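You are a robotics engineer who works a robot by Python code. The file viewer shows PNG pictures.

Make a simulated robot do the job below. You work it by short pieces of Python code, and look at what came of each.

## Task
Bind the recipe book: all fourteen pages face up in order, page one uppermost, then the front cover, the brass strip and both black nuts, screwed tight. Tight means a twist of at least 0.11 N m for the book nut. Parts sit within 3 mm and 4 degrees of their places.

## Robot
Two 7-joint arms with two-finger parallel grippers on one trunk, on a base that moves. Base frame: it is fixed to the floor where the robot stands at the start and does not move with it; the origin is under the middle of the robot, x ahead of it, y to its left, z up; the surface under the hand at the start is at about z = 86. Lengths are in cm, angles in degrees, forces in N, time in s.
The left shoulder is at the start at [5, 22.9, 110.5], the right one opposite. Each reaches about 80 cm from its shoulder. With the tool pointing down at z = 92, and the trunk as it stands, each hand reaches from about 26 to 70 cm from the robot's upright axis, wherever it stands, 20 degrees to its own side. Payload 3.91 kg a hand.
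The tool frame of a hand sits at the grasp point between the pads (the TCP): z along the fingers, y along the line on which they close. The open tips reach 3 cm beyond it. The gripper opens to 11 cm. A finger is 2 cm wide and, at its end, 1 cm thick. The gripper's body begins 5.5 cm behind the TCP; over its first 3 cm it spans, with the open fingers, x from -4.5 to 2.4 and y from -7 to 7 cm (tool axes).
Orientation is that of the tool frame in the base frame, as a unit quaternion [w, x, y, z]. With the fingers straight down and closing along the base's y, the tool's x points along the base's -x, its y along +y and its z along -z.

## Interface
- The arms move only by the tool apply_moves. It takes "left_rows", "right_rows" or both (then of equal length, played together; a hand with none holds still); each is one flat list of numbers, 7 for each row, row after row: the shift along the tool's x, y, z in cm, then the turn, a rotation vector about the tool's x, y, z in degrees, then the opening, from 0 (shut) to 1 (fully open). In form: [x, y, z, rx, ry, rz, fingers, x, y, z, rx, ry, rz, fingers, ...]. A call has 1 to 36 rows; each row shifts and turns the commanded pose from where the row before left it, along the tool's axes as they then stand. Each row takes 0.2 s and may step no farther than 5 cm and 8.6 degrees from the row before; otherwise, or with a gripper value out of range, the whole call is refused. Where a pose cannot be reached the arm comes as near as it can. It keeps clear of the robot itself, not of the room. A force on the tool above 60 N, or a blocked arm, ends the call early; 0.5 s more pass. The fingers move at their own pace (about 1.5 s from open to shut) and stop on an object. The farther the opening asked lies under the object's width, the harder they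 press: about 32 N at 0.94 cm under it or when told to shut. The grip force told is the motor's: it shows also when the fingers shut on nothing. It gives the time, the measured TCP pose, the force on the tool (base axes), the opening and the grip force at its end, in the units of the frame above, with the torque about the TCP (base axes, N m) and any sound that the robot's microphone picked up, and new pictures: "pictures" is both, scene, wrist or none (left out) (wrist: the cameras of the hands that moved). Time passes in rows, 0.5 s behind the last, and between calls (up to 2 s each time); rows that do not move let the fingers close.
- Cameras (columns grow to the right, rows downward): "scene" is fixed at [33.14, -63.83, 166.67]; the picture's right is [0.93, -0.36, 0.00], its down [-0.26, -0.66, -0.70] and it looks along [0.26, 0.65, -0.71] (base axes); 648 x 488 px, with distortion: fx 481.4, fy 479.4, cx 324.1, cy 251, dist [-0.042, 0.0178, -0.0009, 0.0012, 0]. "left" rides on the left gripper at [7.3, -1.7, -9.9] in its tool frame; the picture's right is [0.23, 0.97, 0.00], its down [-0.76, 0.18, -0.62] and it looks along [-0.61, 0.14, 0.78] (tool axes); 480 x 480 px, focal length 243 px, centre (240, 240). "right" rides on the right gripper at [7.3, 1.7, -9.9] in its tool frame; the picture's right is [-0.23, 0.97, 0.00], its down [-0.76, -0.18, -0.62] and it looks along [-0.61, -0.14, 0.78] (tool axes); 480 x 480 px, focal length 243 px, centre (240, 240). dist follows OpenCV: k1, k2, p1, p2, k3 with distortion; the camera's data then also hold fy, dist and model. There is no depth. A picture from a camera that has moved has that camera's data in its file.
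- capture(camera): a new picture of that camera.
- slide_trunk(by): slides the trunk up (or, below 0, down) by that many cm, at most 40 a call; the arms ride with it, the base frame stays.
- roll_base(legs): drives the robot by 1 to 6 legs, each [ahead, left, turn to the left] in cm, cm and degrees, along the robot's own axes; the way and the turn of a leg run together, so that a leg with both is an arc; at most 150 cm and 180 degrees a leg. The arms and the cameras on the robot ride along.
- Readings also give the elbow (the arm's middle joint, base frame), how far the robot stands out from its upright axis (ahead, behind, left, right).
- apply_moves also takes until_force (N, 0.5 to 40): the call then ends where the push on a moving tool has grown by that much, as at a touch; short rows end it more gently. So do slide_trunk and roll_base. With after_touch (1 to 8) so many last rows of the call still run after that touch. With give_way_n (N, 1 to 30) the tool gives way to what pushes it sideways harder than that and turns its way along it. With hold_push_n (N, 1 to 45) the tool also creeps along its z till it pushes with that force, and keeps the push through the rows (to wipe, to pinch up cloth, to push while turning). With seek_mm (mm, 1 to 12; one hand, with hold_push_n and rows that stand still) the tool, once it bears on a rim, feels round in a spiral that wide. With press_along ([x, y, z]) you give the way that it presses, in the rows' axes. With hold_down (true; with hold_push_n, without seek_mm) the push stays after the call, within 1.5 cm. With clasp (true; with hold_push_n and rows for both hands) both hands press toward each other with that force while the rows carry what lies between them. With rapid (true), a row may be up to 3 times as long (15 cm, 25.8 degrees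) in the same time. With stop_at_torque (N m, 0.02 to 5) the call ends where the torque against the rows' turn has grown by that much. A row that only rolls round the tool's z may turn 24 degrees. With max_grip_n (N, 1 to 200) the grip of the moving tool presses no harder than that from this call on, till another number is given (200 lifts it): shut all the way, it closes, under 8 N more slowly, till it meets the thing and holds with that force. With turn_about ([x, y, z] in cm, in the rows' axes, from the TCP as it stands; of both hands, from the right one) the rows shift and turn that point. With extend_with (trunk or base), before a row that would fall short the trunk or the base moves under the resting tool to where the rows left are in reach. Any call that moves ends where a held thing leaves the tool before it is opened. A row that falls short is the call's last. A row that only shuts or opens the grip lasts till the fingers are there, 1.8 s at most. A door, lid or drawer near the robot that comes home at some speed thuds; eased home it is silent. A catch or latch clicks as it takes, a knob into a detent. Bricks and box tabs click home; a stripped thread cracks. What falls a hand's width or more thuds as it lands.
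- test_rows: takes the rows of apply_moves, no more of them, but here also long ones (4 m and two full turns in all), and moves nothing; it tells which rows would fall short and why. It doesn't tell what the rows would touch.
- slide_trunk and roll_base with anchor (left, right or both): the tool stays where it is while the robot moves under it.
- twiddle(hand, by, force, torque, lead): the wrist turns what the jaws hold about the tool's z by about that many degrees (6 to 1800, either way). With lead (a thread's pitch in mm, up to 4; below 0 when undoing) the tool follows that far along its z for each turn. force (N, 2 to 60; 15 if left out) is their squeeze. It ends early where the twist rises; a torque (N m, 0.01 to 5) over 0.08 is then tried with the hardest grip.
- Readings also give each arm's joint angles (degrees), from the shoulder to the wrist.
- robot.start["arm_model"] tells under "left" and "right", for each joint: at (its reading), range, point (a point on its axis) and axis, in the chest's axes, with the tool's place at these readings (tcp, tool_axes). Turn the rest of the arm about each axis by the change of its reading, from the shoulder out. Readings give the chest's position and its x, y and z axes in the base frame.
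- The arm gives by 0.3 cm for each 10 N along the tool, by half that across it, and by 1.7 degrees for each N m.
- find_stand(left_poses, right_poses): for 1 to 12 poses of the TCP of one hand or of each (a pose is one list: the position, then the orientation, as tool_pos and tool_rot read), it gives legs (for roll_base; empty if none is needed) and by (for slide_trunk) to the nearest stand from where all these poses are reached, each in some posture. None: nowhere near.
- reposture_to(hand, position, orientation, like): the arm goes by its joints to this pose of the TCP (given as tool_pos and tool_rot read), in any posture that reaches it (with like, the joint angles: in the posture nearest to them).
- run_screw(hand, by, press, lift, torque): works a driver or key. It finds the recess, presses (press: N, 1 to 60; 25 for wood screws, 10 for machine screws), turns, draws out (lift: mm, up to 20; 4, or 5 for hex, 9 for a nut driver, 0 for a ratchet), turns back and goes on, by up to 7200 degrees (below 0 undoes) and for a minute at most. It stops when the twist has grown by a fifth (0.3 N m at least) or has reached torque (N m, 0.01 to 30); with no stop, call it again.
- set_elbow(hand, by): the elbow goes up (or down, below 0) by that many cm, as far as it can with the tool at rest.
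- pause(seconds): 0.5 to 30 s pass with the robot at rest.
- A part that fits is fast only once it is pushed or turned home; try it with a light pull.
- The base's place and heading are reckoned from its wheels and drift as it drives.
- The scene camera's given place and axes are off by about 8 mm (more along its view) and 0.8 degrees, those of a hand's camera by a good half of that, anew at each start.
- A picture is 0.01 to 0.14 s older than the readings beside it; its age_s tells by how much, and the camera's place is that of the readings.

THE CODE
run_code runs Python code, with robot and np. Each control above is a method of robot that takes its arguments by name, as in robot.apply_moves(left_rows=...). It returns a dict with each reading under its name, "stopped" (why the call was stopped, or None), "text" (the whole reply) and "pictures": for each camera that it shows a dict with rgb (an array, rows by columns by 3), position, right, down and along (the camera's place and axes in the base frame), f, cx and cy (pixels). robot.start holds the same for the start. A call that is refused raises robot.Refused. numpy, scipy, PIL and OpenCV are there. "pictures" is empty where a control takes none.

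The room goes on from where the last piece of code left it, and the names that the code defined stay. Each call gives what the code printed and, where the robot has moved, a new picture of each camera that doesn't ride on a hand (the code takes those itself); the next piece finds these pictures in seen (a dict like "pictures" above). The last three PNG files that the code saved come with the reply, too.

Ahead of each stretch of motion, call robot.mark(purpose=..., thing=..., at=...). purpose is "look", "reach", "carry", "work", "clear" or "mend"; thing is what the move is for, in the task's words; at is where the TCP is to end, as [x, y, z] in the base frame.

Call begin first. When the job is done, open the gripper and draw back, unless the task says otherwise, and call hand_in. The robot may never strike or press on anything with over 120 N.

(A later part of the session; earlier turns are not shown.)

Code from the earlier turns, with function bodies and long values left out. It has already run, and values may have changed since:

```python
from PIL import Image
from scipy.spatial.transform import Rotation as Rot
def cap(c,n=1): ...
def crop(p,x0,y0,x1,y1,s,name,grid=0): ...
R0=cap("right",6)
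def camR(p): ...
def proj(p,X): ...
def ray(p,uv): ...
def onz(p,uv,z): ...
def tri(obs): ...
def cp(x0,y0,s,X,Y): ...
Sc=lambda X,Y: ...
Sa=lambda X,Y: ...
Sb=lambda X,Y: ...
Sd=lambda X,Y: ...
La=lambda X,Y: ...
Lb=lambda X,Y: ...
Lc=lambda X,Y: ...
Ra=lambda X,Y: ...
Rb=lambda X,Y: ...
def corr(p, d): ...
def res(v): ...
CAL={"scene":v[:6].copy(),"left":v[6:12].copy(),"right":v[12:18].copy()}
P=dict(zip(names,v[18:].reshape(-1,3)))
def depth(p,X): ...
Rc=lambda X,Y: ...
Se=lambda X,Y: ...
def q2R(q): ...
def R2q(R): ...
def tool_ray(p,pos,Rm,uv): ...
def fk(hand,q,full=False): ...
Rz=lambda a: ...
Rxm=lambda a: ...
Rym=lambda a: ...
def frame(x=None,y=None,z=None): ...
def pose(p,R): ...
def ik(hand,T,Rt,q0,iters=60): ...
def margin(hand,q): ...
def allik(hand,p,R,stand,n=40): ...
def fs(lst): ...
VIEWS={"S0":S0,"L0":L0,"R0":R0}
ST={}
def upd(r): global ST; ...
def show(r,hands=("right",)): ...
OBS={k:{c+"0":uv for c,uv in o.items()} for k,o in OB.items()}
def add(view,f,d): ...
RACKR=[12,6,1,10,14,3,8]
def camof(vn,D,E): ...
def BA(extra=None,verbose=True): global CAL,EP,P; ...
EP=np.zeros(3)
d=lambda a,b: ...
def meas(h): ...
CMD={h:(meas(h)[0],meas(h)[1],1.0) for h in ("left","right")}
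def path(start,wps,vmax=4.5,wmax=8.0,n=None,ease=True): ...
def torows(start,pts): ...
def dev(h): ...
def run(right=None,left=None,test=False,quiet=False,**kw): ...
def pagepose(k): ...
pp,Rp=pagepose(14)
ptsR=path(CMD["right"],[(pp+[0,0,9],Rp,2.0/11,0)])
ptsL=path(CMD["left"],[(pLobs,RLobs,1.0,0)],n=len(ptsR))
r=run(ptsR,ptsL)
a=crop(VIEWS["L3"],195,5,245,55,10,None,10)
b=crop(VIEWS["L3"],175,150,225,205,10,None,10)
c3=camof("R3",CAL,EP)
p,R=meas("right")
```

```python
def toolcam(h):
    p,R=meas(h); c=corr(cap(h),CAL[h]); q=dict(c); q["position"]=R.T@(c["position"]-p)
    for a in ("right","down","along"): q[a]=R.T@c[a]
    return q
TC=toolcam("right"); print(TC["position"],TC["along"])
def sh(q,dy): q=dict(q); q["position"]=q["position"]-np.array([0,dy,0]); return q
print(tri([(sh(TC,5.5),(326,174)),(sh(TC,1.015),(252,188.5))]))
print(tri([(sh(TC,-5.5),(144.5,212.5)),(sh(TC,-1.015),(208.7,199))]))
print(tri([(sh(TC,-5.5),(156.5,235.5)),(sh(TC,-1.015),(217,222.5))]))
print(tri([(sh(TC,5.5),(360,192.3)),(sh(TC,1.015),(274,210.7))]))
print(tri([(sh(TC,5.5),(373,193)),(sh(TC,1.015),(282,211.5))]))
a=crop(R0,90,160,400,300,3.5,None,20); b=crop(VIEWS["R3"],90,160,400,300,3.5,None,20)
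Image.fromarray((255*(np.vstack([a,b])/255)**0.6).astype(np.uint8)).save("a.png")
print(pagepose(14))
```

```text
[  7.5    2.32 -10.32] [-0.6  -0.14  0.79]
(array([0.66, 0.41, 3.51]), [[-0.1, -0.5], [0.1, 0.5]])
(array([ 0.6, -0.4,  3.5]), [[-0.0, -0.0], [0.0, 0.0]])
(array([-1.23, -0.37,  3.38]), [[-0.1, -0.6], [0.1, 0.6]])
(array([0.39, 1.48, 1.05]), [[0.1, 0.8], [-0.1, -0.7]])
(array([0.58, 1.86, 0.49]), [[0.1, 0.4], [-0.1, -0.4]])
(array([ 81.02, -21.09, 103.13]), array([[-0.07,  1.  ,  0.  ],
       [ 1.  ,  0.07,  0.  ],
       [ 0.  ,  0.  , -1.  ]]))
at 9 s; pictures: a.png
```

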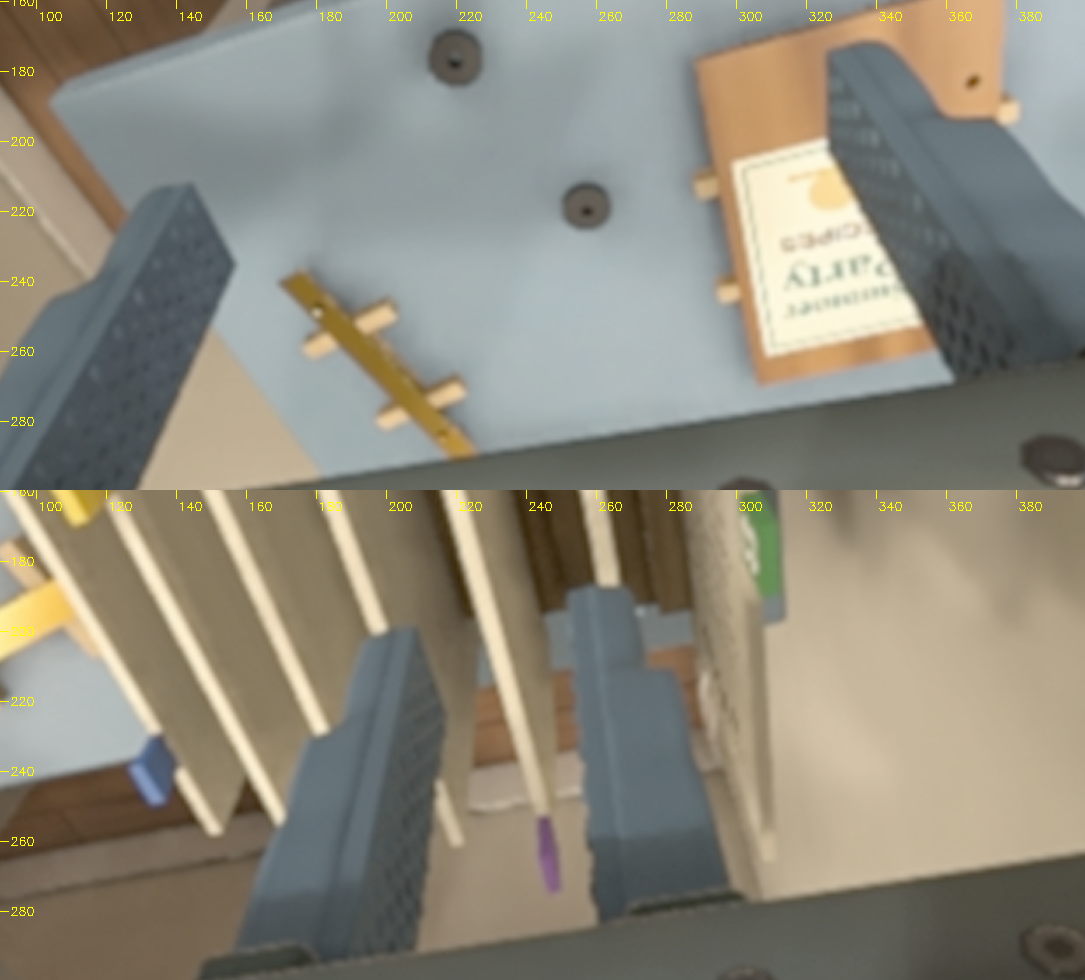

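```python
pp,Rp=pagepose(14)
GO=1.4/11
off=np.array([0.1,-0.1,-0.05])
pts=path(CMD["right"],[(pp-off+[0,0,5.5],Rp,GO,0.5,0.7),(pp-off,Rp,GO,0,0.6)])
r=run(pts)
VIEWS["R4"]=cap("right",3)
r=run([(CMD["right"][0],CMD["right"][1],0.0)])
VIEWS["R5"]=cap("right",3)
Image.fromarray(np.hstack([crop(VIEWS[v],80,0,400,320,2,None) for v in ("R4","R5")])).save("a.png")
```

```text
t=9.9 stop=None | right p=[80.97, -21.02, 103.17] w=1.43 gf=0.0 F=[0.5, 0.1, -0.7] T=[0.01, 0.04, -0.02] q=[90.2, 87.1, -92.6, 81.3, -89.4, 87.6, -61.5] el=[54.36, -35.39, 123.39]
   dev [('right', (array([ 0.05, -0.03, -0.01]), array([0.16, 0.01, 0.01])))]
    ["right joints allow a turn about the tool's z of: [230.0, -110.0]"]
t=10.5 stop=None | right p=[80.98, -21.02, 103.17] w=0.35 gf=31.7 F=[0.3, -0.2, -0.3] T=[0.04, -0.03, -0.04] q=[90.2, 87.1, -92.6, 81.3, -89.4, 87.6, -61.5] el=[54.36, -35.39, 123.39]
   dev [('right', (array([ 0.06, -0.03, -0.01]), array([ 0.08, -0.08,  0.01])))]
    ["right joints allow a turn about the tool's z of: [230.0, -110.0]"]
at 11 s; pictures: scene, a.png
```

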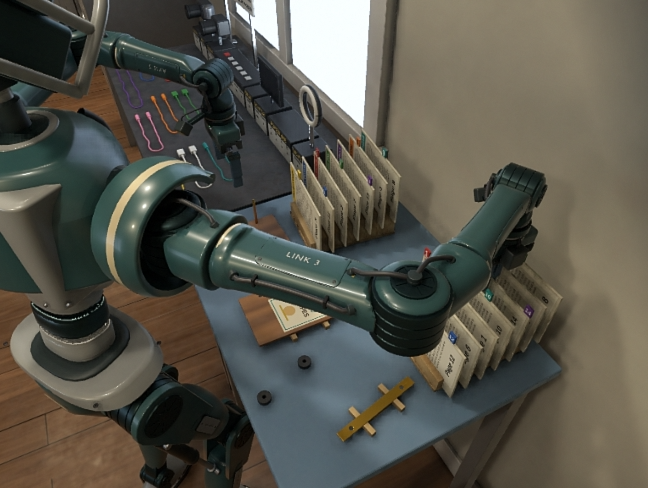

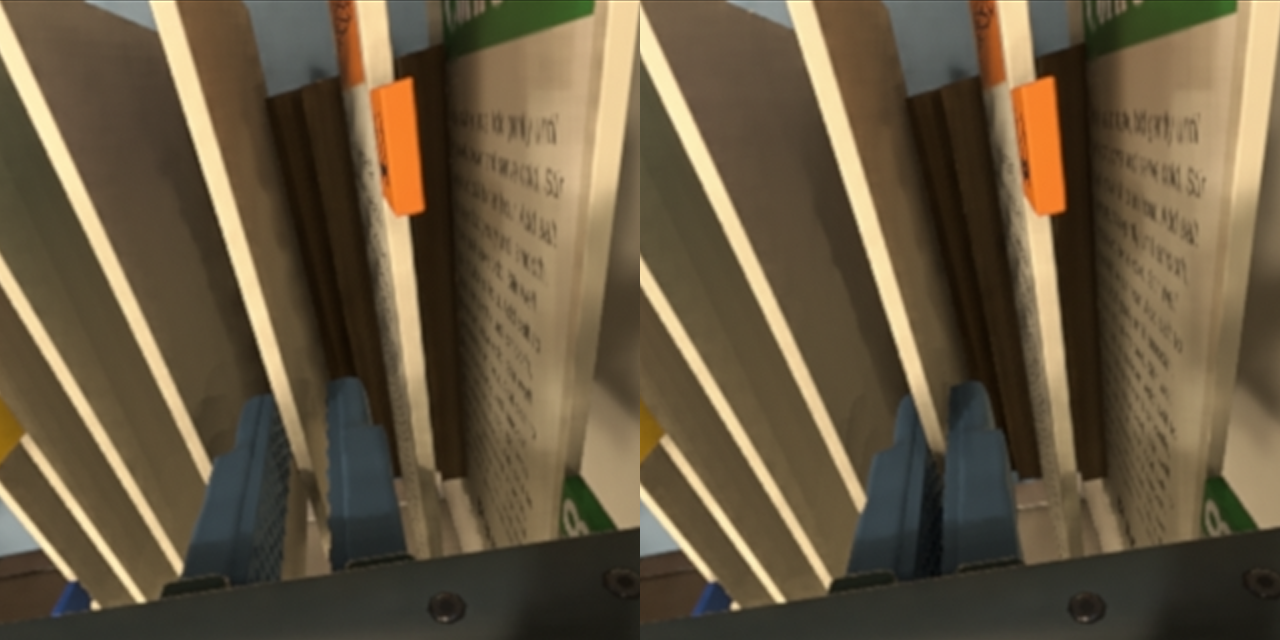

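```python
INRACK=set(range(1,15))
def boxd(pts,c,R,h):
    q=np.abs((pts-c)@R)-h; return np.linalg.norm(np.maximum(q,0),axis=1)+np.minimum(q.max(1),0)
def boxpts(lo,hi,n=(4,4,3)):
    g=np.meshgrid(*[np.linspace(a,b,m) for a,b,m in zip(lo,hi,n)]); return np.stack([a.ravel() for a in g],1)
def gripboxes(h,w):
    s=1 if h=="right" else -1
    B=[((-1,w/2,0),(1,w/2+1.3,3)),((-1,-w/2-1.3,0),(1,-w/2,3)),((-1,w/2,-5.5),(1,w/2+1.75,0)),((-1,-w/2-1.75,-5.5),(1,-w/2,0)),((-2.4,-5.9,-8.5),(2.4,5.9,-5.5)),((-4.5,-5.9,-13),(3,5.9,-8.0)),((-5,-5,-24),(5,5,-13)),((5.5,s*1.7-2.2,-13),(10,s*1.7+2.2,-8.5))]
    return [(np.array(a,float),np.array(b,float)) for a,b in B]
PAGEPTS=boxpts((-10.5,0,0),(10.5,0,12.9),(11,1,7))
def obstacles(skip=()):
    O={}
    for k in INRACK-set(skip):
        c,R=pagepose(k); O[f"p{k}"]=(c+[0,0,-5.8],R,np.array([10.5,0.2,7.1]))
    O["table"]=(np.array([62,-2,84.1]),Rz(5),np.array([28,36,2]))
    O["wall"]=(np.array([99.5,-20,100]),Rz(5),np.array([5,100,100]))
    for k in "AB": O["post"+k]=((P[f"post{k}_top"]+P[f"post{k}_base"])/2,np.eye(3),np.array([.3,.3,3.68]))
    if COVER_ON_TABLE: O["cover"]=((P["cov_nearL"]+P["cov_farR"])/2-[0,0,.7],Rz(4.2),np.array([10.5,6.5,.7]))
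    p,R,g=CMD["left"]
    for i,(a,b) in enumerate(gripboxes("left",11*g)): O[f"L{i}"]=(p+R@((a+b)/2),R,(b-a)/2)
    return O
COVER_ON_TABLE=True
def check(pts,held=None,skip=(),start=None,thr=3,frm=0):
    O=obstacles(skip); out={}; prev=start or CMD["right"]
    for i,(p,R,g) in enumerate(pts):
        for t in (0.5,1):
            pi=prev[0]+t*(p-prev[0]); Ri=prev[1]@Rot.from_rotvec(t*Rot.from_matrix(prev[1].T@R).as_rotvec()).as_matrix()
            if i<frm: continue
            sets={"grip":np.vstack([boxpts(a,b) for a,b in gripboxes("right",11*g)])}
            if held is not None: sets["held"]=held
            for sn,S in sets.items():
                W=pi+S@Ri.T
                for k,o in O.items():
                    dd=boxd(W,*o).min()
                    if dd<out.get((sn,k),(thr,0))[0]: out[(sn,k)]=(round(float(dd),1),i)
        prev=(p,R,g)
    return out
ax=P["postB_top"]-P["postA_top"]; YAW=np.degrees(np.arctan2(ax[1],ax[0]))
PM=(P["postA_top"]+P["postB_top"])/2
def bookR(th,dyaw=0): return Rz(YAW+dyaw)@Rxm(-th)@frame(x=[1,0,0],z=[0,1,0])
HOLE=np.array([0,0,11.7])
def bookpose(th,dz,dy=0):
    R=bookR(th); return PM+[0,0,dz]+Rz(YAW)@np.array([0,dy,0])-R@HOLE,R
def carry(k,start,th=8,dz=0.8):
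    p0,R0_,_=start
    pb,Rb=bookpose(th,dz); pa,_=bookpose(th,dz+3.0,-7)
    up=p0+[0,0,16.5]
    if k in RACKR:
        return path(start,[(p0+[0,0,3],R0_,0,0.3,0.7),(up,R0_,0,0.7),(pa,Rb,0,1.5),(pb,Rb,0,0,0.7)])
    mid=np.array([p0[0]*0.4+58*0.6,2,max(up[2]-3,114)]); Rm=R0_@Rot.from_rotvec(0.3*Rot.from_matrix(R0_.T@Rb).as_rotvec()).as_matrix()
    return path(start,[(p0+[0,0,3],R0_,0,0.3,0.7),(up,R0_,0,0.7),(mid,Rm,0,2),(pa,Rb,0,1.5),(pb,Rb,0,0,0.7)])
pts=carry(14,CMD["right"]); print(len(pts)); print(check(pts,PAGEPTS,skip=(14,),frm=4)); run(pts,test=True)
for k in (13,12,11,9,8,5):
    s=(*pagepose(k),0); q=carry(k,s); print(k,len(q),check(q,PAGEPTS,skip=(k,),start=s,frm=5))
```

```text
23
{('held', 'p10'): (1.6, 5), ('held', 'p1'): (1.1, 6), ('held', 'p6'): (1.0, 7), ('held', 'p12'): (0.5, 7), ('held', 'p2'): (1.5, 11), ('held', 'p11'): (1.0, 12), ('held', 'p5'): (0.7, 15), ('held', 'postA'): (0.9, 22), ('held', 'postB'): (0.9, 22)}
23 rows: every row is in reach
13 22 {('held', 'p7'): (2.1, 5), ('held', 'p2'): (2.5, 6), ('held', 'p5'): (2.6, 17), ('held', 'postA'): (0.9, 21), ('held', 'postB'): (0.9, 21)}
12 23 {('held', 'p5'): (1.5, 12), ('held', 'postA'): (0.9, 22), ('held', 'postB'): (0.9, 22)}
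11 22 {('held', 'p5'): (1.8, 6), ('held', 'postA'): (0.9, 21), ('held', 'postB'): (0.9, 21)}
9 23 {('held', 'p4'): (2.2, 5), ('held', 'p13'): (2.6, 6), ('held', 'p5'): (2.4, 18), ('held', 'postA'): (0.9, 22), ('held', 'postB'): (0.9, 22)}
8 23 {('grip', 'wall'): (2.5, 5), ('held', 'p3'): (1.4, 5), ('held', 'p14'): (1.2, 6), ('held', 'p10'): (0.7, 6), ('held', 'p1'): (0.8, 7), ('held', 'p6'): (0.6, 8), ('held', 'p12'): (0.4, 8), ('held', 'p7'): (1.3, 11), ('held', 'p2'): (1.1, 13), ('held', 'p11'): (0.8, 14), ('held', 'p5'): (0.4, 16), ('held', 'postA'): (0.9, 22), ('held', 'postB'): (0.9, 22)}
5 22 {('held', 'postA'): (0.9, 21), ('held', 'postB'): (0.9, 21)}
at 11 s; pictures: scene
```

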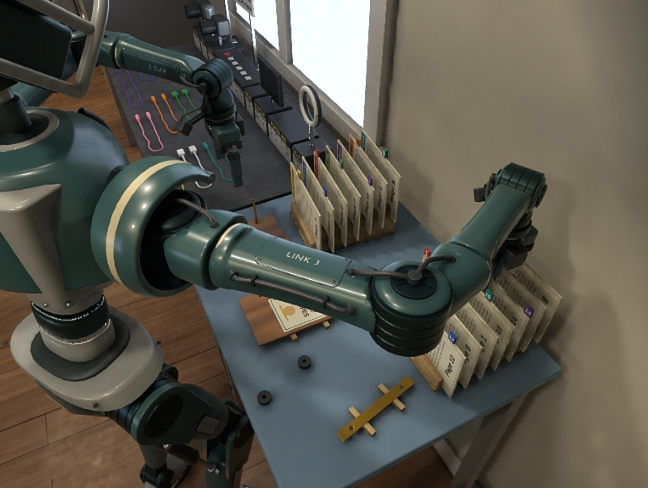

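```python
def slerp(A,B,t): return A@Rot.from_rotvec(t*Rot.from_matrix(A.T@B).as_rotvec()).as_matrix()
def carry(k,start,th=8,dz=0.8,tgt=None):
    p0,R0_,_=start
    pb,Rb=tgt if tgt is not None else bookpose(th,dz); pa=pb+Rz(YAW)@np.array([0,-7,3.0])
    up=p0+[0,0,17]
    if k in RACKR:
        mid=np.array([56,-12,114.5]); Rm=slerp(R0_,Rb,0.5)
    else:
        mid=np.array([p0[0]*0.3+54*0.7,0,max(up[2]-3,114.5)]); Rm=slerp(R0_,Rb,0.35)
    return path(start,[(p0+[0,0,3],R0_,0,0.3,0.7),(up,R0_,0,0.7),(mid,Rm,0,3),(pa,Rb,0,1.5),(pb,Rb,0,0,0.7)])
pts=carry(14,CMD["right"]); print(len(pts)); print(check(pts,PAGEPTS,skip=(14,),frm=5,thr=4)); run(pts,test=True)
for k in (13,12,11,9,8,5):
    s=(*pagepose(k),0); q=carry(k,s); print(k,len(q),check(q,PAGEPTS,skip=(k,),start=s,frm=5,thr=4))
def simq(pts,h="right",q=None):
    q=np.array(ST[h+"_joint angles"]) if q is None else q; c=np.array(ST["chest position"]); B=np.array(ST["chest axes"]).T
    for p,R,g in pts:
        q,e=ik(h,B.T@(p-c),B.T@R,q); print(q.round(),round(e,2),(c+B@fk(h,q,True)[2][3]).round())
simq(pts[::2])
```

```text
23
{('held', 'p10'): (2.5, 5), ('held', 'p1'): (3.1, 6), ('held', 'p6'): (3.1, 6), ('held', 'p12'): (3.4, 7), ('held', 'p5'): (3.3, 18), ('held', 'postA'): (0.9, 22), ('held', 'postB'): (0.9, 22)}
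23 rows: every row is in reach
13 23 {('held', 'p7'): (2.7, 5), ('held', 'p2'): (3.3, 6), ('held', 'p11'): (3.9, 7), ('held', 'p5'): (3.0, 18), ('held', 'L1'): (4.0, 18), ('held', 'postA'): (0.9, 22), ('held', 'postB'): (0.9, 22)}
12 23 {('held', 'p5'): (3.3, 18), ('held', 'postA'): (0.9, 22), ('held', 'postB'): (0.9, 22)}
11 22 {('held', 'p5'): (2.6, 5), ('held', 'postA'): (0.9, 21), ('held', 'postB'): (0.9, 21)}
9 23 {('held', 'p4'): (2.8, 5), ('held', 'p13'): (3.4, 6), ('held', 'p7'): (4.0, 6), ('held', 'p5'): (2.9, 18), ('held', 'L1'): (3.9, 18), ('held', 'postA'): (0.9, 22), ('held', 'postB'): (0.9, 22)}
8 23 {('grip', 'wall'): (3.4, 5), ('held', 'p3'): (2.4, 5), ('held', 'p14'): (2.8, 5), ('held', 'p10'): (3.0, 6), ('held', 'p1'): (3.2, 6), ('held', 'p6'): (3.5, 7), ('held', 'p12'): (3.9, 7), ('held', 'p5'): (3.3, 18), ('held', 'postA'): (0.9, 22), ('held', 'postB'): (0.9, 22)}
5 22 {('held', 'postA'): (0.9, 21), ('held', 'postB'): (0.9, 21)}
[ 91.  87. -92.  82. -90.  89. -61.] 0.0 [ 55. -36. 123.]
[ 98.  86. -86.  80. -92. 102. -62.] 0.0 [ 55. -35. 124.]
[108.  82. -83.  76. -93. 115. -61.] 0.25 [ 56. -34. 126.]
[108.  89. -83.  87. -77. 115. -41.] 0.5 [ 54. -36. 125.]
[106.  98. -84. 101. -62. 109. -23.] 0.0 [ 50. -39. 123.]
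[105. 107. -88. 114. -51.  98. -10.] 0.0 [ 46. -42. 122.]
[103. 115. -95. 126. -46.  82.  -3.] 0.0 [ 42. -43. 121.]
[ 101.  119. -108.  134.  -44.   62.   -1.] 0.0 [ 40. -44. 120.]
[ 102.  116. -128.  139.  -41.   39.   -6.] 0.0 [ 42. -43. 120.]
[  95.   95. -147.  138.   34.   20.  -83.] 0.01 [ 51. -39. 122.]
[  84.   67. -147.  134.   86.   41. -128.] 0.0 [ 60. -28. 120.]
[  79.   58. -141.  130.   95.   44. -133.] 0.0 [ 62. -23. 119.]
at 11 s; pictures: scene
```

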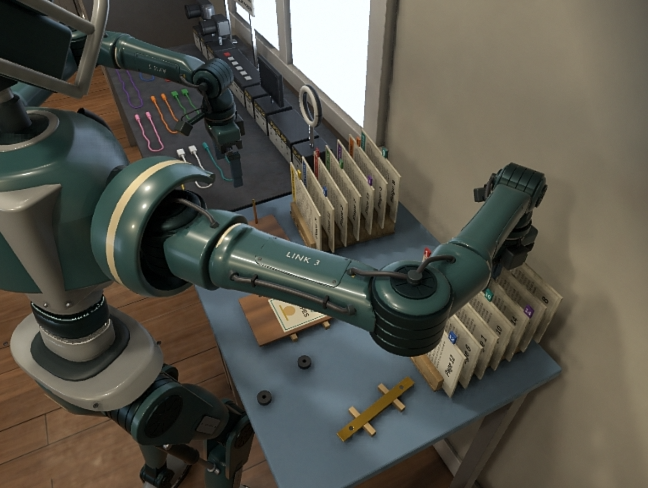

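```python
pts=carry(14,CMD["right"],dz=1.0)
robot.mark(purpose="carry",thing="page 14",at=[float(a) for a in pts[-1][0]])
r=run(pts); INRACK.discard(14)
print(r["chest position"],meas("left")[0])
VIEWS["L6"]=cap("left",4); VIEWS["R6"]=cap("right",4)
crop(VIEWS["L6"],0,0,480,330,2,"a.png"); crop(VIEWS["R6"],0,0,480,330,2,"b.png")
```

```text
t=12.9 stop=None | right p=[73.22, -18.3, 118.48] w=0.33 gf=31.7 F=[0.4, 0.5, -0.5] T=[-0.01, -0.01, -0.01] q=[132.7, 89.8, -108.5, 88.8, -74.7, 115.2, -38.9] el=[53.7, -36.69, 124.62]
   dev [('right', (array([ 27.68, -31.74,  21.76]), array([-48.09, -57.53,  60.28])))]
    ['right hand out of reach, approached as far as the arm can: row 8 (row 8: joint 1, 3, 6 at its end (1 is at the shoulder); short by 2.4 cm and 5.0 degrees)', "right joints allow a turn about the tool's z of: [210.0, -130.0]"]
[14.48, 1.02, 123.7] [ 46.42  28.18 104.71]
at 13 s; pictures: scene, a.png, b.png
```

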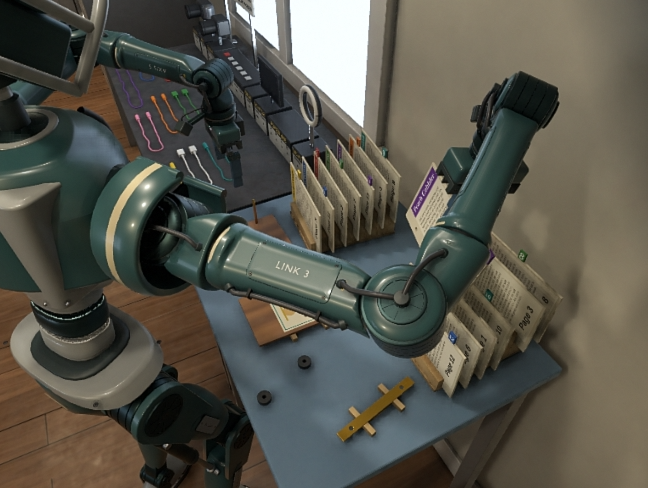

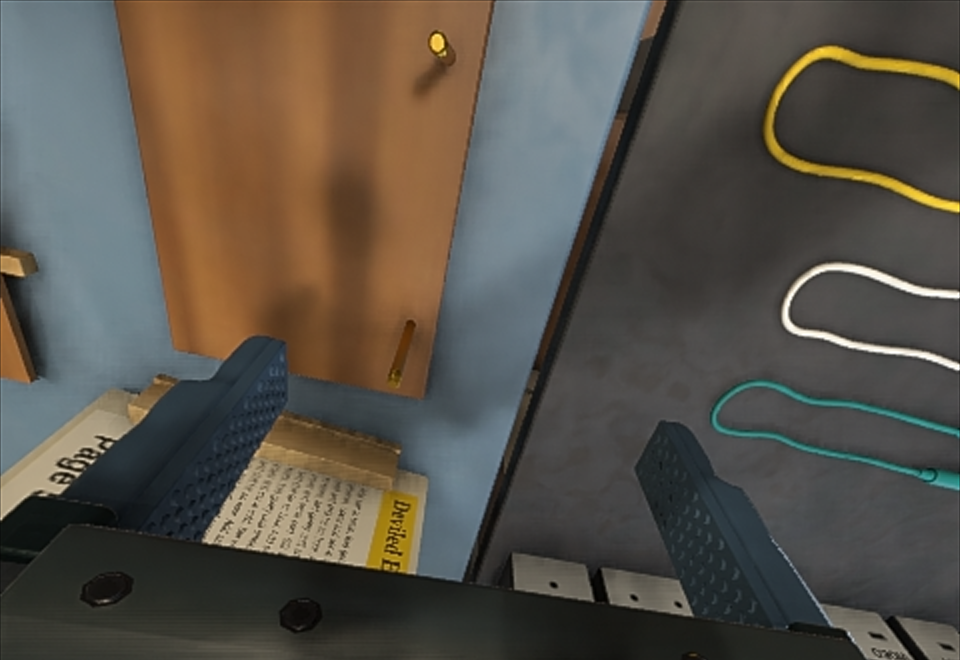

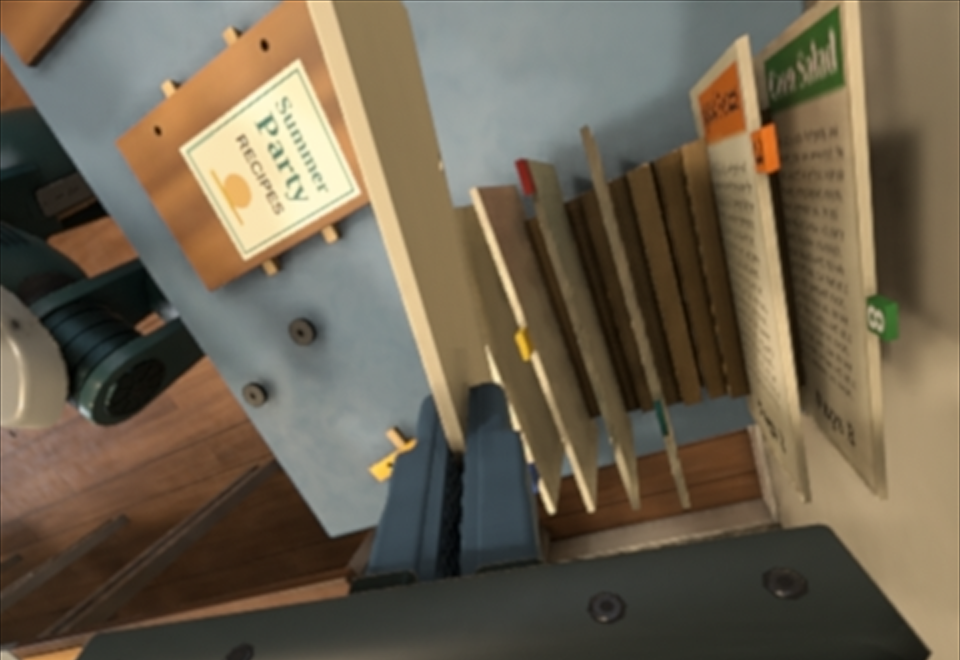

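```python
def run(right=None,left=None,test=False,quiet=False,**kw):
    a={}
    if right is not None: a["right_rows"]=torows(CMD["right"],right)
    if left is not None: a["left_rows"]=torows(CMD["left"],left)
    if test:
        r=robot.test_rows(**a); print(len(right or left),"rows:",r["text"]); return r
    r=upd(robot.apply_moves(**a,**kw)); hs=[]
    r["short"]="out of reach" in r["text"]
    for h,pts in (("right",right),("left",left)):
        if pts is not None:
            hs.append(h)
            CMD[h]=pts[-1] if not (r["stopped"] or r["short"]) else (*meas(h),pts[-1][2])
    if not quiet:
        show(r,hs); print("   dev",[(h,dev(h)) for h in hs],"chest z",r["chest position"][2])
    ex=[l for l in r["text"].split("\n") if not l.startswith(("left_","right_","clock","trunk","robot x","stands","chest")) and "joints allow" not in l]
    if ex: print("   ",ex)
    return r
robot.mark(purpose="carry",thing="page 14",at=[45.5,13.4,96.7])
r=upd(robot.slide_trunk(by=4.3,anchor="left")); print(r["text"])
CMD["right"]=(*meas("right"),0.0)
```

```text
clock: 15.1
left_tool_pos: [46.43, 28.19, 104.71]
left_tool_rot: [-0.001, -0.051, 0.999, 0.001]
left_wrist_force: [0.3, 0.4, 0.1]
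left_ft_torque: [-0.01, 0.0, 0.04]
left_gripper_width: 11.0
left_finger_force: 0.1
left_joint angles: [95.9, 16.9, -100.9, 98.3, -85.7, 80.3, -132.4]
left_elbow: [23.47, 46.3, 128.82]
right_tool_pos: [73.16, -18.28, 120.88]
right_tool_rot: [-0.123, 0.743, 0.657, -0.006]
right_wrist_force: [-0.6, 0.2, 0.0]
right_ft_torque: [0.04, 0.02, 0.02]
right_gripper_width: 0.33
right_finger_force: 31.5
right_joint angles: [132.6, 89.8, -108.3, 88.7, -74.8, 115.2, -38.9]
right_elbow: [53.45, -36.78, 126.98]
trunk travel left (down, up): [-48.1, 2.2]
robot x, y, heading: [14.62, 1.26, 38.7]
stands out: [47.0, 29.5, 35.8, 60.9]
chest position: [14.47, 1.08, 126.0]
chest axes: [[0.7813, 0.6242, 0.0], [-0.6242, 0.7813, 0.0], [0.0, 0.0, 1.0]]
stops so far: 1
stopped: the arm was blocked (the scanner: something stands in the trunk's way); the commanded pose is now the measured one
at 15 s; pictures: scene
```

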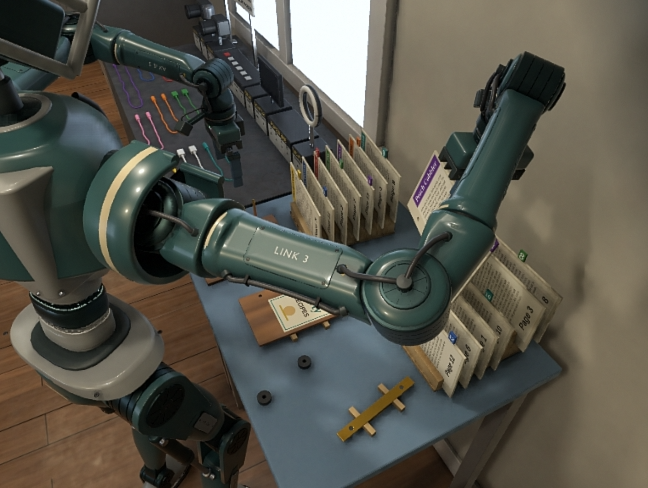

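```python
CMD["left"]=(*meas("left"),1.0); CMD["right"]=(*meas("right"),0.0)
def chest(): return np.array(ST["chest position"]),np.array(ST["chest axes"]).T
def wfk(q,h="right"):
    c,B=chest(); p,R,pts,_=fk(h,q,True); return c+B@p,B@R,c+B@pts[3],c+B@pts[5]
def family(p,R,q0,h="right",steps=14,ds=8):
    c,B=chest(); T=B.T@(p-c); Rt=B.T@R; q0,e=ik(h,T,Rt,q0,200); out=[(q0,e)]
    for sg in (1,-1):
        q=q0.copy(); prev=None; L=[]
        for i in range(steps):
            pp_,RR,pts,axs=fk(h,q,True); J=np.vstack([np.cross(axs,pp_-pts).T,20*axs.T]); n=np.linalg.svd(J)[2][-1]
            n=n*sg*np.sign(n[2]) if prev is None else n*np.sign(n@prev); prev=n
            q,e=ik(h,T,Rt,q+n*ds*2); 
            if e>0.05: break
            L.append((q,e))
        out=out+L if sg==1 else L[::-1]+out
    for q,e in out: print("  ",q.round(),round(e,2),wfk(q,h)[2].round())
pb,Rb=bookpose(8,0.8)
print("book"); family(pb,Rb,[30,66,-91,121,63,25,-114])
print("p12 up"); family(pagepose(12)[0]+[0,0,15],pagepose(12)[1],[80,103,-94,107,-92,100,-55],steps=6)
print("p5 up"); family(pagepose(5)[0]+[0,0,15],pagepose(5)[1],[94,37,-107,98,-88,95,8],steps=6)
print("p9 up"); family(pagepose(9)[0]+[0,0,15],pagepose(9)[1],[111,23,-109,42,-69,98,-36],steps=6)
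```

```text
book
   [  79.   51. -147.  125.   95.   51. -131.] 0.01 [ 63. -20. 121.]
   [  79.   51. -147.  125.   95.   51. -131.] 0.01 [ 63. -20. 121.]
   [  79.   51. -147.  125.   95.   51. -131.] 0.01 [ 63. -20. 121.]
   [  79.   51. -147.  125.   95.   51. -131.] 0.01 [ 63. -20. 121.]
   [  79.   51. -147.  125.   95.   51. -131.] 0.01 [ 63. -20. 121.]
   [  79.   51. -147.  125.   95.   51. -131.] 0.01 [ 63. -20. 121.]
   [  79.   51. -147.  125.   95.   51. -131.] 0.01 [ 63. -20. 121.]
   [  79.   51. -147.  125.   95.   51. -131.] 0.01 [ 63. -20. 121.]
   [  79.   51. -147.  125.   95.   51. -131.] 0.01 [ 63. -20. 121.]
   [  73.   56. -139.  125.   92.   45. -131.] 0.0 [ 62. -22. 119.]
   [  65.   60. -128.  125.   89.   39. -131.] 0.0 [ 60. -25. 118.]
   [  56.   63. -117.  125.   86.   34. -131.] 0.0 [ 59. -27. 116.]
   [  46.   65. -106.  125.   83.   29. -130.] 0.0 [ 58. -28. 115.]
   [  36.   66.  -95.  125.   80.   25. -129.] 0.0 [ 56. -30. 114.]
   [  27.   66.  -84.  125.   76.   21. -127.] 0.0 [ 55. -31. 113.]
   [  17.   65.  -73.  125.   71.   17. -123.] 0.01 [ 54. -32. 112.]
   [  10.   63.  -64.  125.   64.   13. -117.] 0.0 [ 52. -33. 111.]
   [   4.   62.  -57.  125.   54.   11. -109.] 0.0 [ 51. -33. 110.]
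   [  -0.   61.  -52.  125.   44.    9. -100.] 0.01 [ 50. -33. 109.]
   [ -3.  59. -49. 125.  32.   8. -90.] 0.0 [ 49. -34. 109.]
   [ -5.  58. -46. 125.  21.   7. -79.] 0.0 [ 49. -34. 108.]
   [ -7.  57. -44. 125.  10.   7. -68.] 0.0 [ 48. -34. 108.]
   [ -8.  57. -42. 125.  -2.   7. -57.] 0.0 [ 47. -34. 108.]
   [-10.  56. -40. 125. -13.   7. -46.] 0.0 [ 47. -34. 107.]
   [-11.  55. -38. 125. -25.   7. -35.] 0.0 [ 46. -34. 107.]
   [-13.  53. -36. 125. -36.   8. -25.] 0.0 [ 46. -34. 107.]
   [-15.  52. -34. 125. -47.   9. -14.] 0.0 [ 45. -34. 106.]
   [-17.  49. -30. 125. -59.  12.  -4.] 0.0 [ 43. -34. 105.]
   [-20.  45. -25. 125. -69.  16.   4.] 0.01 [ 41. -34. 104.]
p12 up
   [ 135.  105. -112.  111.  -93.  115.  -49.] 0.04 [ 49. -40. 121.]
   [ 129.  105. -107.  111.  -92.  113.  -49.] 0.0 [ 48. -40. 122.]
   [117. 104. -97. 111. -89. 110. -49.] 0.0 [ 48. -41. 123.]
   [105. 104. -88. 111. -87. 107. -49.] 0.0 [ 47. -41. 125.]
   [ 93. 104. -78. 111. -85. 104. -49.] 0.0 [ 47. -41. 126.]
   [ 81. 105. -69. 111. -83. 101. -49.] 0.0 [ 47. -41. 128.]
   [ 68. 107. -60. 111. -81.  97. -50.] 0.0 [ 46. -41. 130.]
   [ 56. 110. -51. 111. -78.  92. -51.] 0.0 [ 46. -41. 132.]
   [ 44. 114. -45. 111. -74.  86. -52.] 0.0 [ 45. -41. 135.]
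   [ 34. 119. -40. 111. -68.  79. -55.] 0.0 [ 45. -39. 138.]
   [ 24. 125. -38. 111. -62.  72. -58.] 0.0 [ 45. -37. 142.]
p5 up
   [ 138.   17. -147.   96.  -39.   60.  -11.] 0.01 [ 54.  -7. 147.]
   [ 136.   20. -143.   96.  -44.   62.   -8.] 0.0 [ 55.  -8. 146.]
   [ 131.   25. -135.   96.  -53.   68.   -2.] 0.0 [ 58.  -9. 144.]
   [ 125.   30. -125.   96.  -60.   73.    2.] 0.0 [ 60. -10. 141.]
   [ 119.   33. -115.   96.  -67.   80.    5.] 0.0 [ 61. -11. 138.]
   [ 111.   35. -105.   96.  -73.   86.    7.] 0.0 [ 62. -11. 135.]
   [103.  36. -94.  96. -79.  93.   9.] 0.0 [ 63. -11. 132.]
   [ 95.  36. -84.  96. -85.  99.  10.] 0.0 [ 63. -11. 129.]
   [ 87.  35. -73.  96. -91. 106.  10.] 0.0 [ 63. -10. 125.]
   [ 80.  33. -63.  96. -97. 113.  10.] 0.0 [ 63.  -9. 122.]
   [ 78.  31. -59.  96. -99. 115.   9.] 0.01 [ 63.  -8. 121.]
   [ 78.  31. -59.  96. -99. 115.   9.] 0.01 [ 63.  -8. 121.]
   [ 78.  31. -59.  96. -99. 115.   9.] 0.01 [ 63.  -8. 121.]
p9 up
   [ 121.   16. -147.   45.  -36.   84.  -40.] 0.01 [ 58.  -3. 140.]
   [ 121.   16. -147.   45.  -36.   84.  -40.] 0.01 [ 58.  -3. 140.]
   [ 121.   16. -147.   45.  -36.   84.  -40.] 0.01 [ 58.  -3. 140.]
   [ 120.   18. -143.   45.  -40.   85.  -39.] 0.0 [ 59.  -4. 140.]
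   [ 118.   21. -132.   45.  -50.   88.  -36.] 0.0 [ 60.  -4. 138.]
   [ 114.   23. -121.   45.  -60.   92.  -34.] 0.0 [ 60.  -5. 137.]
   [ 110.   25. -110.   45.  -70.   95.  -32.] 0.0 [ 61.  -5. 135.]
   [106.  26. -98.  45. -79.  99. -31.] 0.0 [ 62.  -5. 134.]
   [102.  26. -87.  45. -88. 103. -30.] 0.0 [ 62.  -5. 132.]
   [ 97.  25. -75.  45. -98. 107. -31.] 0.0 [ 62.  -5. 130.]
   [  93.   24.  -64.   45. -108.  111.  -32.] 0.0 [ 62.  -4. 129.]
   [  90.   22.  -53.   45. -118.  115.  -33.] 0.0 [ 62.  -3. 127.]
at 15 s; pictures: none, as the robot has not moved
```

```python
def solveq(p,R,q0,h="right"):
    c,B=chest(); q,e=ik(h,B.T@(p-c),B.T@R,q0,200); assert e<0.1,e; return q
pb,Rb=bookpose(8,0.8); pa=pb+Rz(YAW)@np.array([0,-5,3.0])
qa=solveq(pa,Rb,[50,65,-110,125,83,30,-130]); print(qa.round())
qb=qa+np.array([0,0,0,0,-180,-2*qa[5],180])
def jline(q0,q1,n=14,g=0): return [(*wfk(q0+(q1-q0)*t)[:2],g) for t in np.linspace(0,1,n+1)[1:]]
q0=np.array(ST["right_joint angles"])
for nm,q1 in (("around",qa),("through",qb)):
    L=jline(q0,q1); print(nm,check(L,PAGEPTS,thr=4))
    for t in np.linspace(0,1,8):
        p,R,el,wr=wfk(q0+(q1-q0)*t); print("  ",p.round(),R[:,2].round(2),R[:,0].round(2),el.round(),wr.round())
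```

```text
[  52.   77. -114.  132.   72.   30. -120.]
around {('held', 'p12'): (3.5, 1), ('grip', 'p6'): (3.5, 8), ('grip', 'p12'): (2.6, 8), ('held', 'L6'): (2.4, 10), ('held', 'L5'): (0.9, 11), ('held', 'L4'): (0.6, 11), ('held', 'L3'): (-0.6, 11), ('held', 'L1'): (-0.0, 12), ('held', 'p5'): (2.9, 13)}
   [ 73. -18. 121.] [-0.17  0.18 -0.97] [0.14 0.98 0.15] [ 54. -37. 127.] [ 76. -22. 139.]
   [ 68. -10. 117.] [-0.43  0.34 -0.84] [-0.13  0.89  0.43] [ 54. -36. 127.] [ 76. -16. 133.]
   [ 62.  -3. 116.] [-0.67  0.48 -0.56] [-0.12  0.68  0.72] [ 55. -35. 127.] [ 75. -12. 127.]
   [ 57.   2. 116.] [-0.78  0.6  -0.19] [0.14 0.46 0.88] [ 56. -35. 126.] [ 71. -10. 120.]
   [ 54.   6. 116.] [-0.67  0.73  0.13] [0.48 0.29 0.83] [ 56. -34. 125.] [ 67.  -8. 113.]
   [ 53.   9. 113.] [-0.41  0.87  0.27] [0.77 0.17 0.62] [ 57. -33. 124.] [ 61.  -8. 108.]
   [ 52.  10. 107.] [-0.16  0.98  0.14] [0.94 0.11 0.33] [ 57. -33. 122.] [ 55.  -9. 104.]
   [ 46.   8. 100.] [-0.1   0.99 -0.14] [1.  0.1 0. ] [ 56. -33. 120.] [ 48. -10. 102.]
through {('held', 'p6'): (-0.2, 4), ('held', 'p1'): (-0.1, 3), ('held', 'p10'): (1.1, 2), ('held', 'p12'): (1.3, 5), ('grip', 'p10'): (2.8, 5), ('held', 'p9'): (-0.1, 6), ('held', 'table'): (-2.0, 7), ('held', 'p4'): (-0.2, 7), ('grip', 'p1'): (1.9, 6), ('held', 'p13'): (-0.1, 8), ('grip', 'p6'): (2.4, 7), ('grip', 'p7'): (2.5, 8), ('held', 'p7'): (-0.2, 8), ('held', 'cover'): (-0.2, 9), ('grip', 'p2'): (1.0, 8), ('grip', 'p12'): (2.4, 8), ('held', 'p2'): (-0.2, 9), ('grip', 'p11'): (-0.0, 9), ('held', 'p5'): (-0.2, 10), ('held', 'p11'): (-0.1, 11), ('grip', 'p5'): (-0.1, 9), ('held', 'L1'): (4.0, 13)}
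   [ 73. -18. 121.] [-0.17  0.18 -0.97] [0.14 0.98 0.15] [ 54. -37. 127.] [ 76. -22. 139.]
   [ 76. -13. 115.] [-0.01  0.19 -0.98] [0.32 0.93 0.18] [ 54. -36. 127.] [ 76. -16. 133.]
   [ 76.  -7. 108.] [ 0.1   0.26 -0.96] [0.44 0.86 0.28] [ 55. -35. 127.] [ 75. -12. 127.]
   [ 74.  -2. 102.] [ 0.15  0.4  -0.91] [0.52 0.75 0.42] [ 56. -35. 126.] [ 71. -10. 120.]
   [69.  3. 98.] [ 0.12  0.57 -0.81] [0.62 0.6  0.51] [ 56. -34. 125.] [ 67.  -8. 113.]
   [62.  6. 95.] [ 0.03  0.75 -0.66] [0.76 0.41 0.51] [ 57. -33. 124.] [ 61.  -8. 108.]
   [53.  8. 96.] [-0.07  0.9  -0.43] [0.91 0.23 0.34] [ 57. -33. 122.] [ 55.  -9. 104.]
   [ 46.   8. 100.] [-0.1   0.99 -0.14] [1.  0.1 0. ] [ 56. -33. 120.] [ 48. -10. 102.]
at 15 s; pictures: none, as the robot has not moved
```

```python
def simq(pts,h="right",q=None,every=2,start=None,verbose=True):
    q=np.array(ST[h+"_joint angles"],float) if q is None else np.array(q,float); c,B=chest(); mx=0; Q=[]
    for i,(p,R,g) in enumerate(pts):
        q1,e=ik(h,B.T@(p-c),B.T@R,q); mx=max(mx,np.abs(q1-q).max()); q=q1; Q.append(q)
        if verbose and (i%every==0 or i==len(pts)-1): print("  ",i,q.round(),round(e,2),wfk(q,h)[2].round())
    print("   max step",round(mx),"min margin",np.min([margin(h,a) for a in Q],0).round(),"min|J6|",round(min(abs(a[5]) for a in Q))); return q
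RMID=frame(x=[0.35,0.62,0.65],z=[-0.58,0.68,-0.42])
def via(k): return (np.array([58.,-7,114]),RMID) if k in RACKR else (np.array([58.,-3,114.5]),RMID)
pb,Rb=bookpose(8,1.0); pa=pb+Rz(YAW)@np.array([1,-5,3.0])
pts=path(CMD["right"],[(*via(14),0,4),(pa,Rb,0,1.5),(pb,Rb,0,0,0.7)])
print(len(pts),check(pts,PAGEPTS,thr=4)); qend=simq(pts); run(pts,test=True)
```

```text
19 {('held', 'p5'): (2.5, 15), ('held', 'L1'): (2.7, 14), ('held', 'postA'): (1.2, 18), ('held', 'postB'): (1.2, 18)}
   0 [ 132.   91. -108.   90.  -72.  114.  -38.] 0.0 [ 53. -37. 127.]
   2 [ 131.   96. -111.   97.  -59.  108.  -33.] 0.0 [ 52. -38. 125.]
   4 [ 129.  102. -115.  104.  -48.   98.  -32.] 0.0 [ 49. -40. 122.]
   6 [ 127.  107. -122.  111.  -41.   87.  -31.] 0.0 [ 47. -41. 121.]
   8 [ 124.  110. -131.  118.  -36.   73.  -31.] 0.0 [ 46. -41. 120.]
   10 [ 123.  110. -142.  124.  -32.   57.  -31.] 0.0 [ 46. -41. 119.]
   12 [ 109.  100. -147.  128.   -9.   36.  -49.] 0.01 [ 49. -40. 123.]
   14 [  92.   82. -147.  131.   50.   30.  -99.] 0.01 [ 56. -34. 124.]
   16 [  74.   67. -137.  129.   82.   39. -125.] 0.0 [ 60. -28. 121.]
   18 [  69.   59. -134.  125.   91.   42. -131.] 0.0 [ 61. -24. 119.]
   max step 31 min margin [38. 37.  0. 13. 73.  1. 41.] min|J6| 29
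19 rows: every row is in reach
at 15 s; pictures: scene
```

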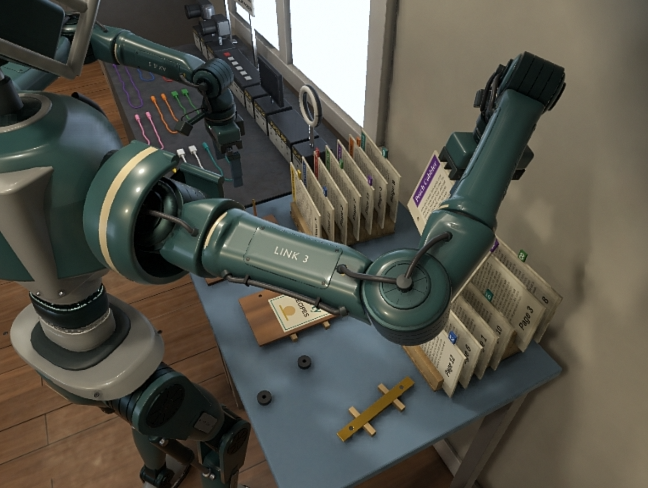

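```python
def simQ(pts,q,h="right"):
    c,B=chest(); Q=[np.array(q,float)]; E=0
    for p,R,g in pts:
        q1,e=ik(h,B.T@(p-c),B.T@R,Q[-1],25); Q.append(q1); E=max(E,e)
    return np.array(Q),E
q0=np.array(ST["right_joint angles"])
for vp,vz,vx in [((60,-1,115),(-0.62,0.6,-0.5),(0.1,0.65,0.7)),((60,0,114),(-0.5,0.6,-0.6),(0.3,0.7,0.55)),((58,1,113.5),(-0.6,0.65,-0.4),(0.3,0.55,0.7)),((62,0,115),(-0.7,0.55,-0.4),(0.1,0.6,0.75)),((57,1,113),(-0.7,0.62,-0.25),(0.3,0.5,0.75))]:
    pts=path(CMD["right"],[(np.array(vp,float),frame(x=vx,z=vz),0,4),(pa,Rb,0,1.5),(pb,Rb,0,0,0.7)])
    Q,E=simQ(pts,q0); print(vp,len(pts),check(pts,PAGEPTS,thr=3.5)); print("   ",Q.min(0).round(),Q.max(0).round(),np.abs(np.diff(Q,axis=0)).max(0).round(),Q[-1].round(),round(E,2))
```

```text
(60, -1, 115) 20 {('held', 'L3'): (3.3, 14), ('held', 'L1'): (1.9, 15), ('held', 'p5'): (2.5, 16), ('held', 'postA'): (1.2, 19), ('held', 'postB'): (1.2, 19)}
    [  67.   60. -147.   89.  -75.   29. -131.] [ 133.   94. -108.  130.   90.  115.  -37.] [11.  7.  5.  3. 22.  7. 19.] [  67.   60. -131.  125.   90.   40. -131.] 0.01
(60, 0, 114) 18 {('held', 'L1'): (2.4, 13), ('held', 'p5'): (2.3, 14), ('held', 'postA'): (1.2, 17), ('held', 'postB'): (1.2, 17)}
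    [  67.   60. -147.   89.  -75.   24. -131.] [ 133.   96. -108.  131.   90.  115.  -23.] [13.  7.  6.  5. 30.  8. 27.] [  67.   60. -130.  125.   90.   40. -131.] 0.01
(58, 1, 113.5) 19 {('held', 'L3'): (2.8, 12), ('held', 'L1'): (1.7, 14), ('held', 'p5'): (2.5, 15), ('held', 'postA'): (1.2, 18), ('held', 'postB'): (1.2, 18)}
    [  67.   60. -147.   89.  -75.   29. -131.] [ 133.   96. -108.  130.   90.  115.  -33.] [10.  6.  5.  4. 22.  8. 18.] [  67.   60. -131.  125.   90.   40. -131.] 0.01
(62, 0, 115) 21 {('held', 'L3'): (2.9, 15), ('held', 'L1'): (1.7, 16), ('held', 'p5'): (2.3, 17), ('held', 'postA'): (1.2, 20), ('held', 'postB'): (1.2, 20)}
    [  63.   61. -139.   89.  -75.   31. -131.] [ 133.   90. -108.  130.   89.  115.  -39.] [ 8.  6.  4.  4. 20.  7. 16.] [  63.   61. -126.  125.   89.   37. -131.] 0.01
(57, 1, 113) 21 {('held', 'L5'): (3.4, 12), ('held', 'L3'): (2.2, 14), ('held', 'L1'): (1.5, 16), ('held', 'p5'): (2.6, 17), ('held', 'postA'): (1.2, 20), ('held', 'postB'): (1.2, 20)}
    [  66.   60. -145.   89.  -75.   33. -131.] [ 133.   94. -108.  130.   90.  115.  -36.] [ 8.  6.  4.  3. 17.  6. 13.] [  66.   60. -129.  125.   90.   39. -131.] 0.01
at 15 s; pictures: none, as the robot has not moved
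```

```python
RMID=frame(x=(0.1,0.6,0.75),z=(-0.7,0.55,-0.4))
pa=pb+Rz(YAW)@np.array([0.5,-7,2.8])
pts=path(CMD["right"],[(np.array([61.5,-2.5,113.5]),RMID,0,4),(pa,Rb,0,1.5),(pb,Rb,0,0,0.7)])
Q,E=simQ(pts,q0); ck=check(pts,PAGEPTS,thr=3.5); print(len(pts),ck); print("   ",Q.min(0).round(),Q.max(0).round(),np.abs(np.diff(Q,axis=0)).max(0).round(),Q[-1].round(),round(E,2))
if min(v[0] for k,v in ck.items() if not k[1].startswith("post"))>2.2:
    robot.mark(purpose="carry",thing="page 14",at=[float(a) for a in pb])
    r=run(pts)
    VIEWS["L7"]=cap("left",4); VIEWS["R7"]=cap("right",4)
    crop(VIEWS["L7"],0,0,480,330,2,"a.png"); crop(VIEWS["R7"],0,0,480,330,2,"b.png")
```

```text
22 {('held', 'p5'): (2.5, 17), ('held', 'postA'): (1.1, 21), ('held', 'postB'): (1.1, 21)}
    [  69.   59. -147.   89.  -75.   33. -131.] [ 133.   93. -108.  130.   91.  115.  -39.] [ 8.  7.  4.  3. 20.  7. 16.] [  69.   59. -133.  125.   91.   41. -131.] 0.01
t=20.0 stop=None | right p=[45.54, 13.36, 96.82] w=0.33 gf=31.6 F=[-0.2, 1.1, 0.4] T=[-0.03, 0.01, -0.03] q=[56.6, 63.5, -117.8, 126.0, 87.5, 33.8, -131.7] el=[59.18, -26.8, 116.57]
   dev [('right', (array([-0.  , -0.08,  0.1 ]), array([ 0.37,  0.08, -0.21])))] chest z 125.75
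    ['stops so far: 1']
at 20 s; pictures: scene, a.png, b.png
```

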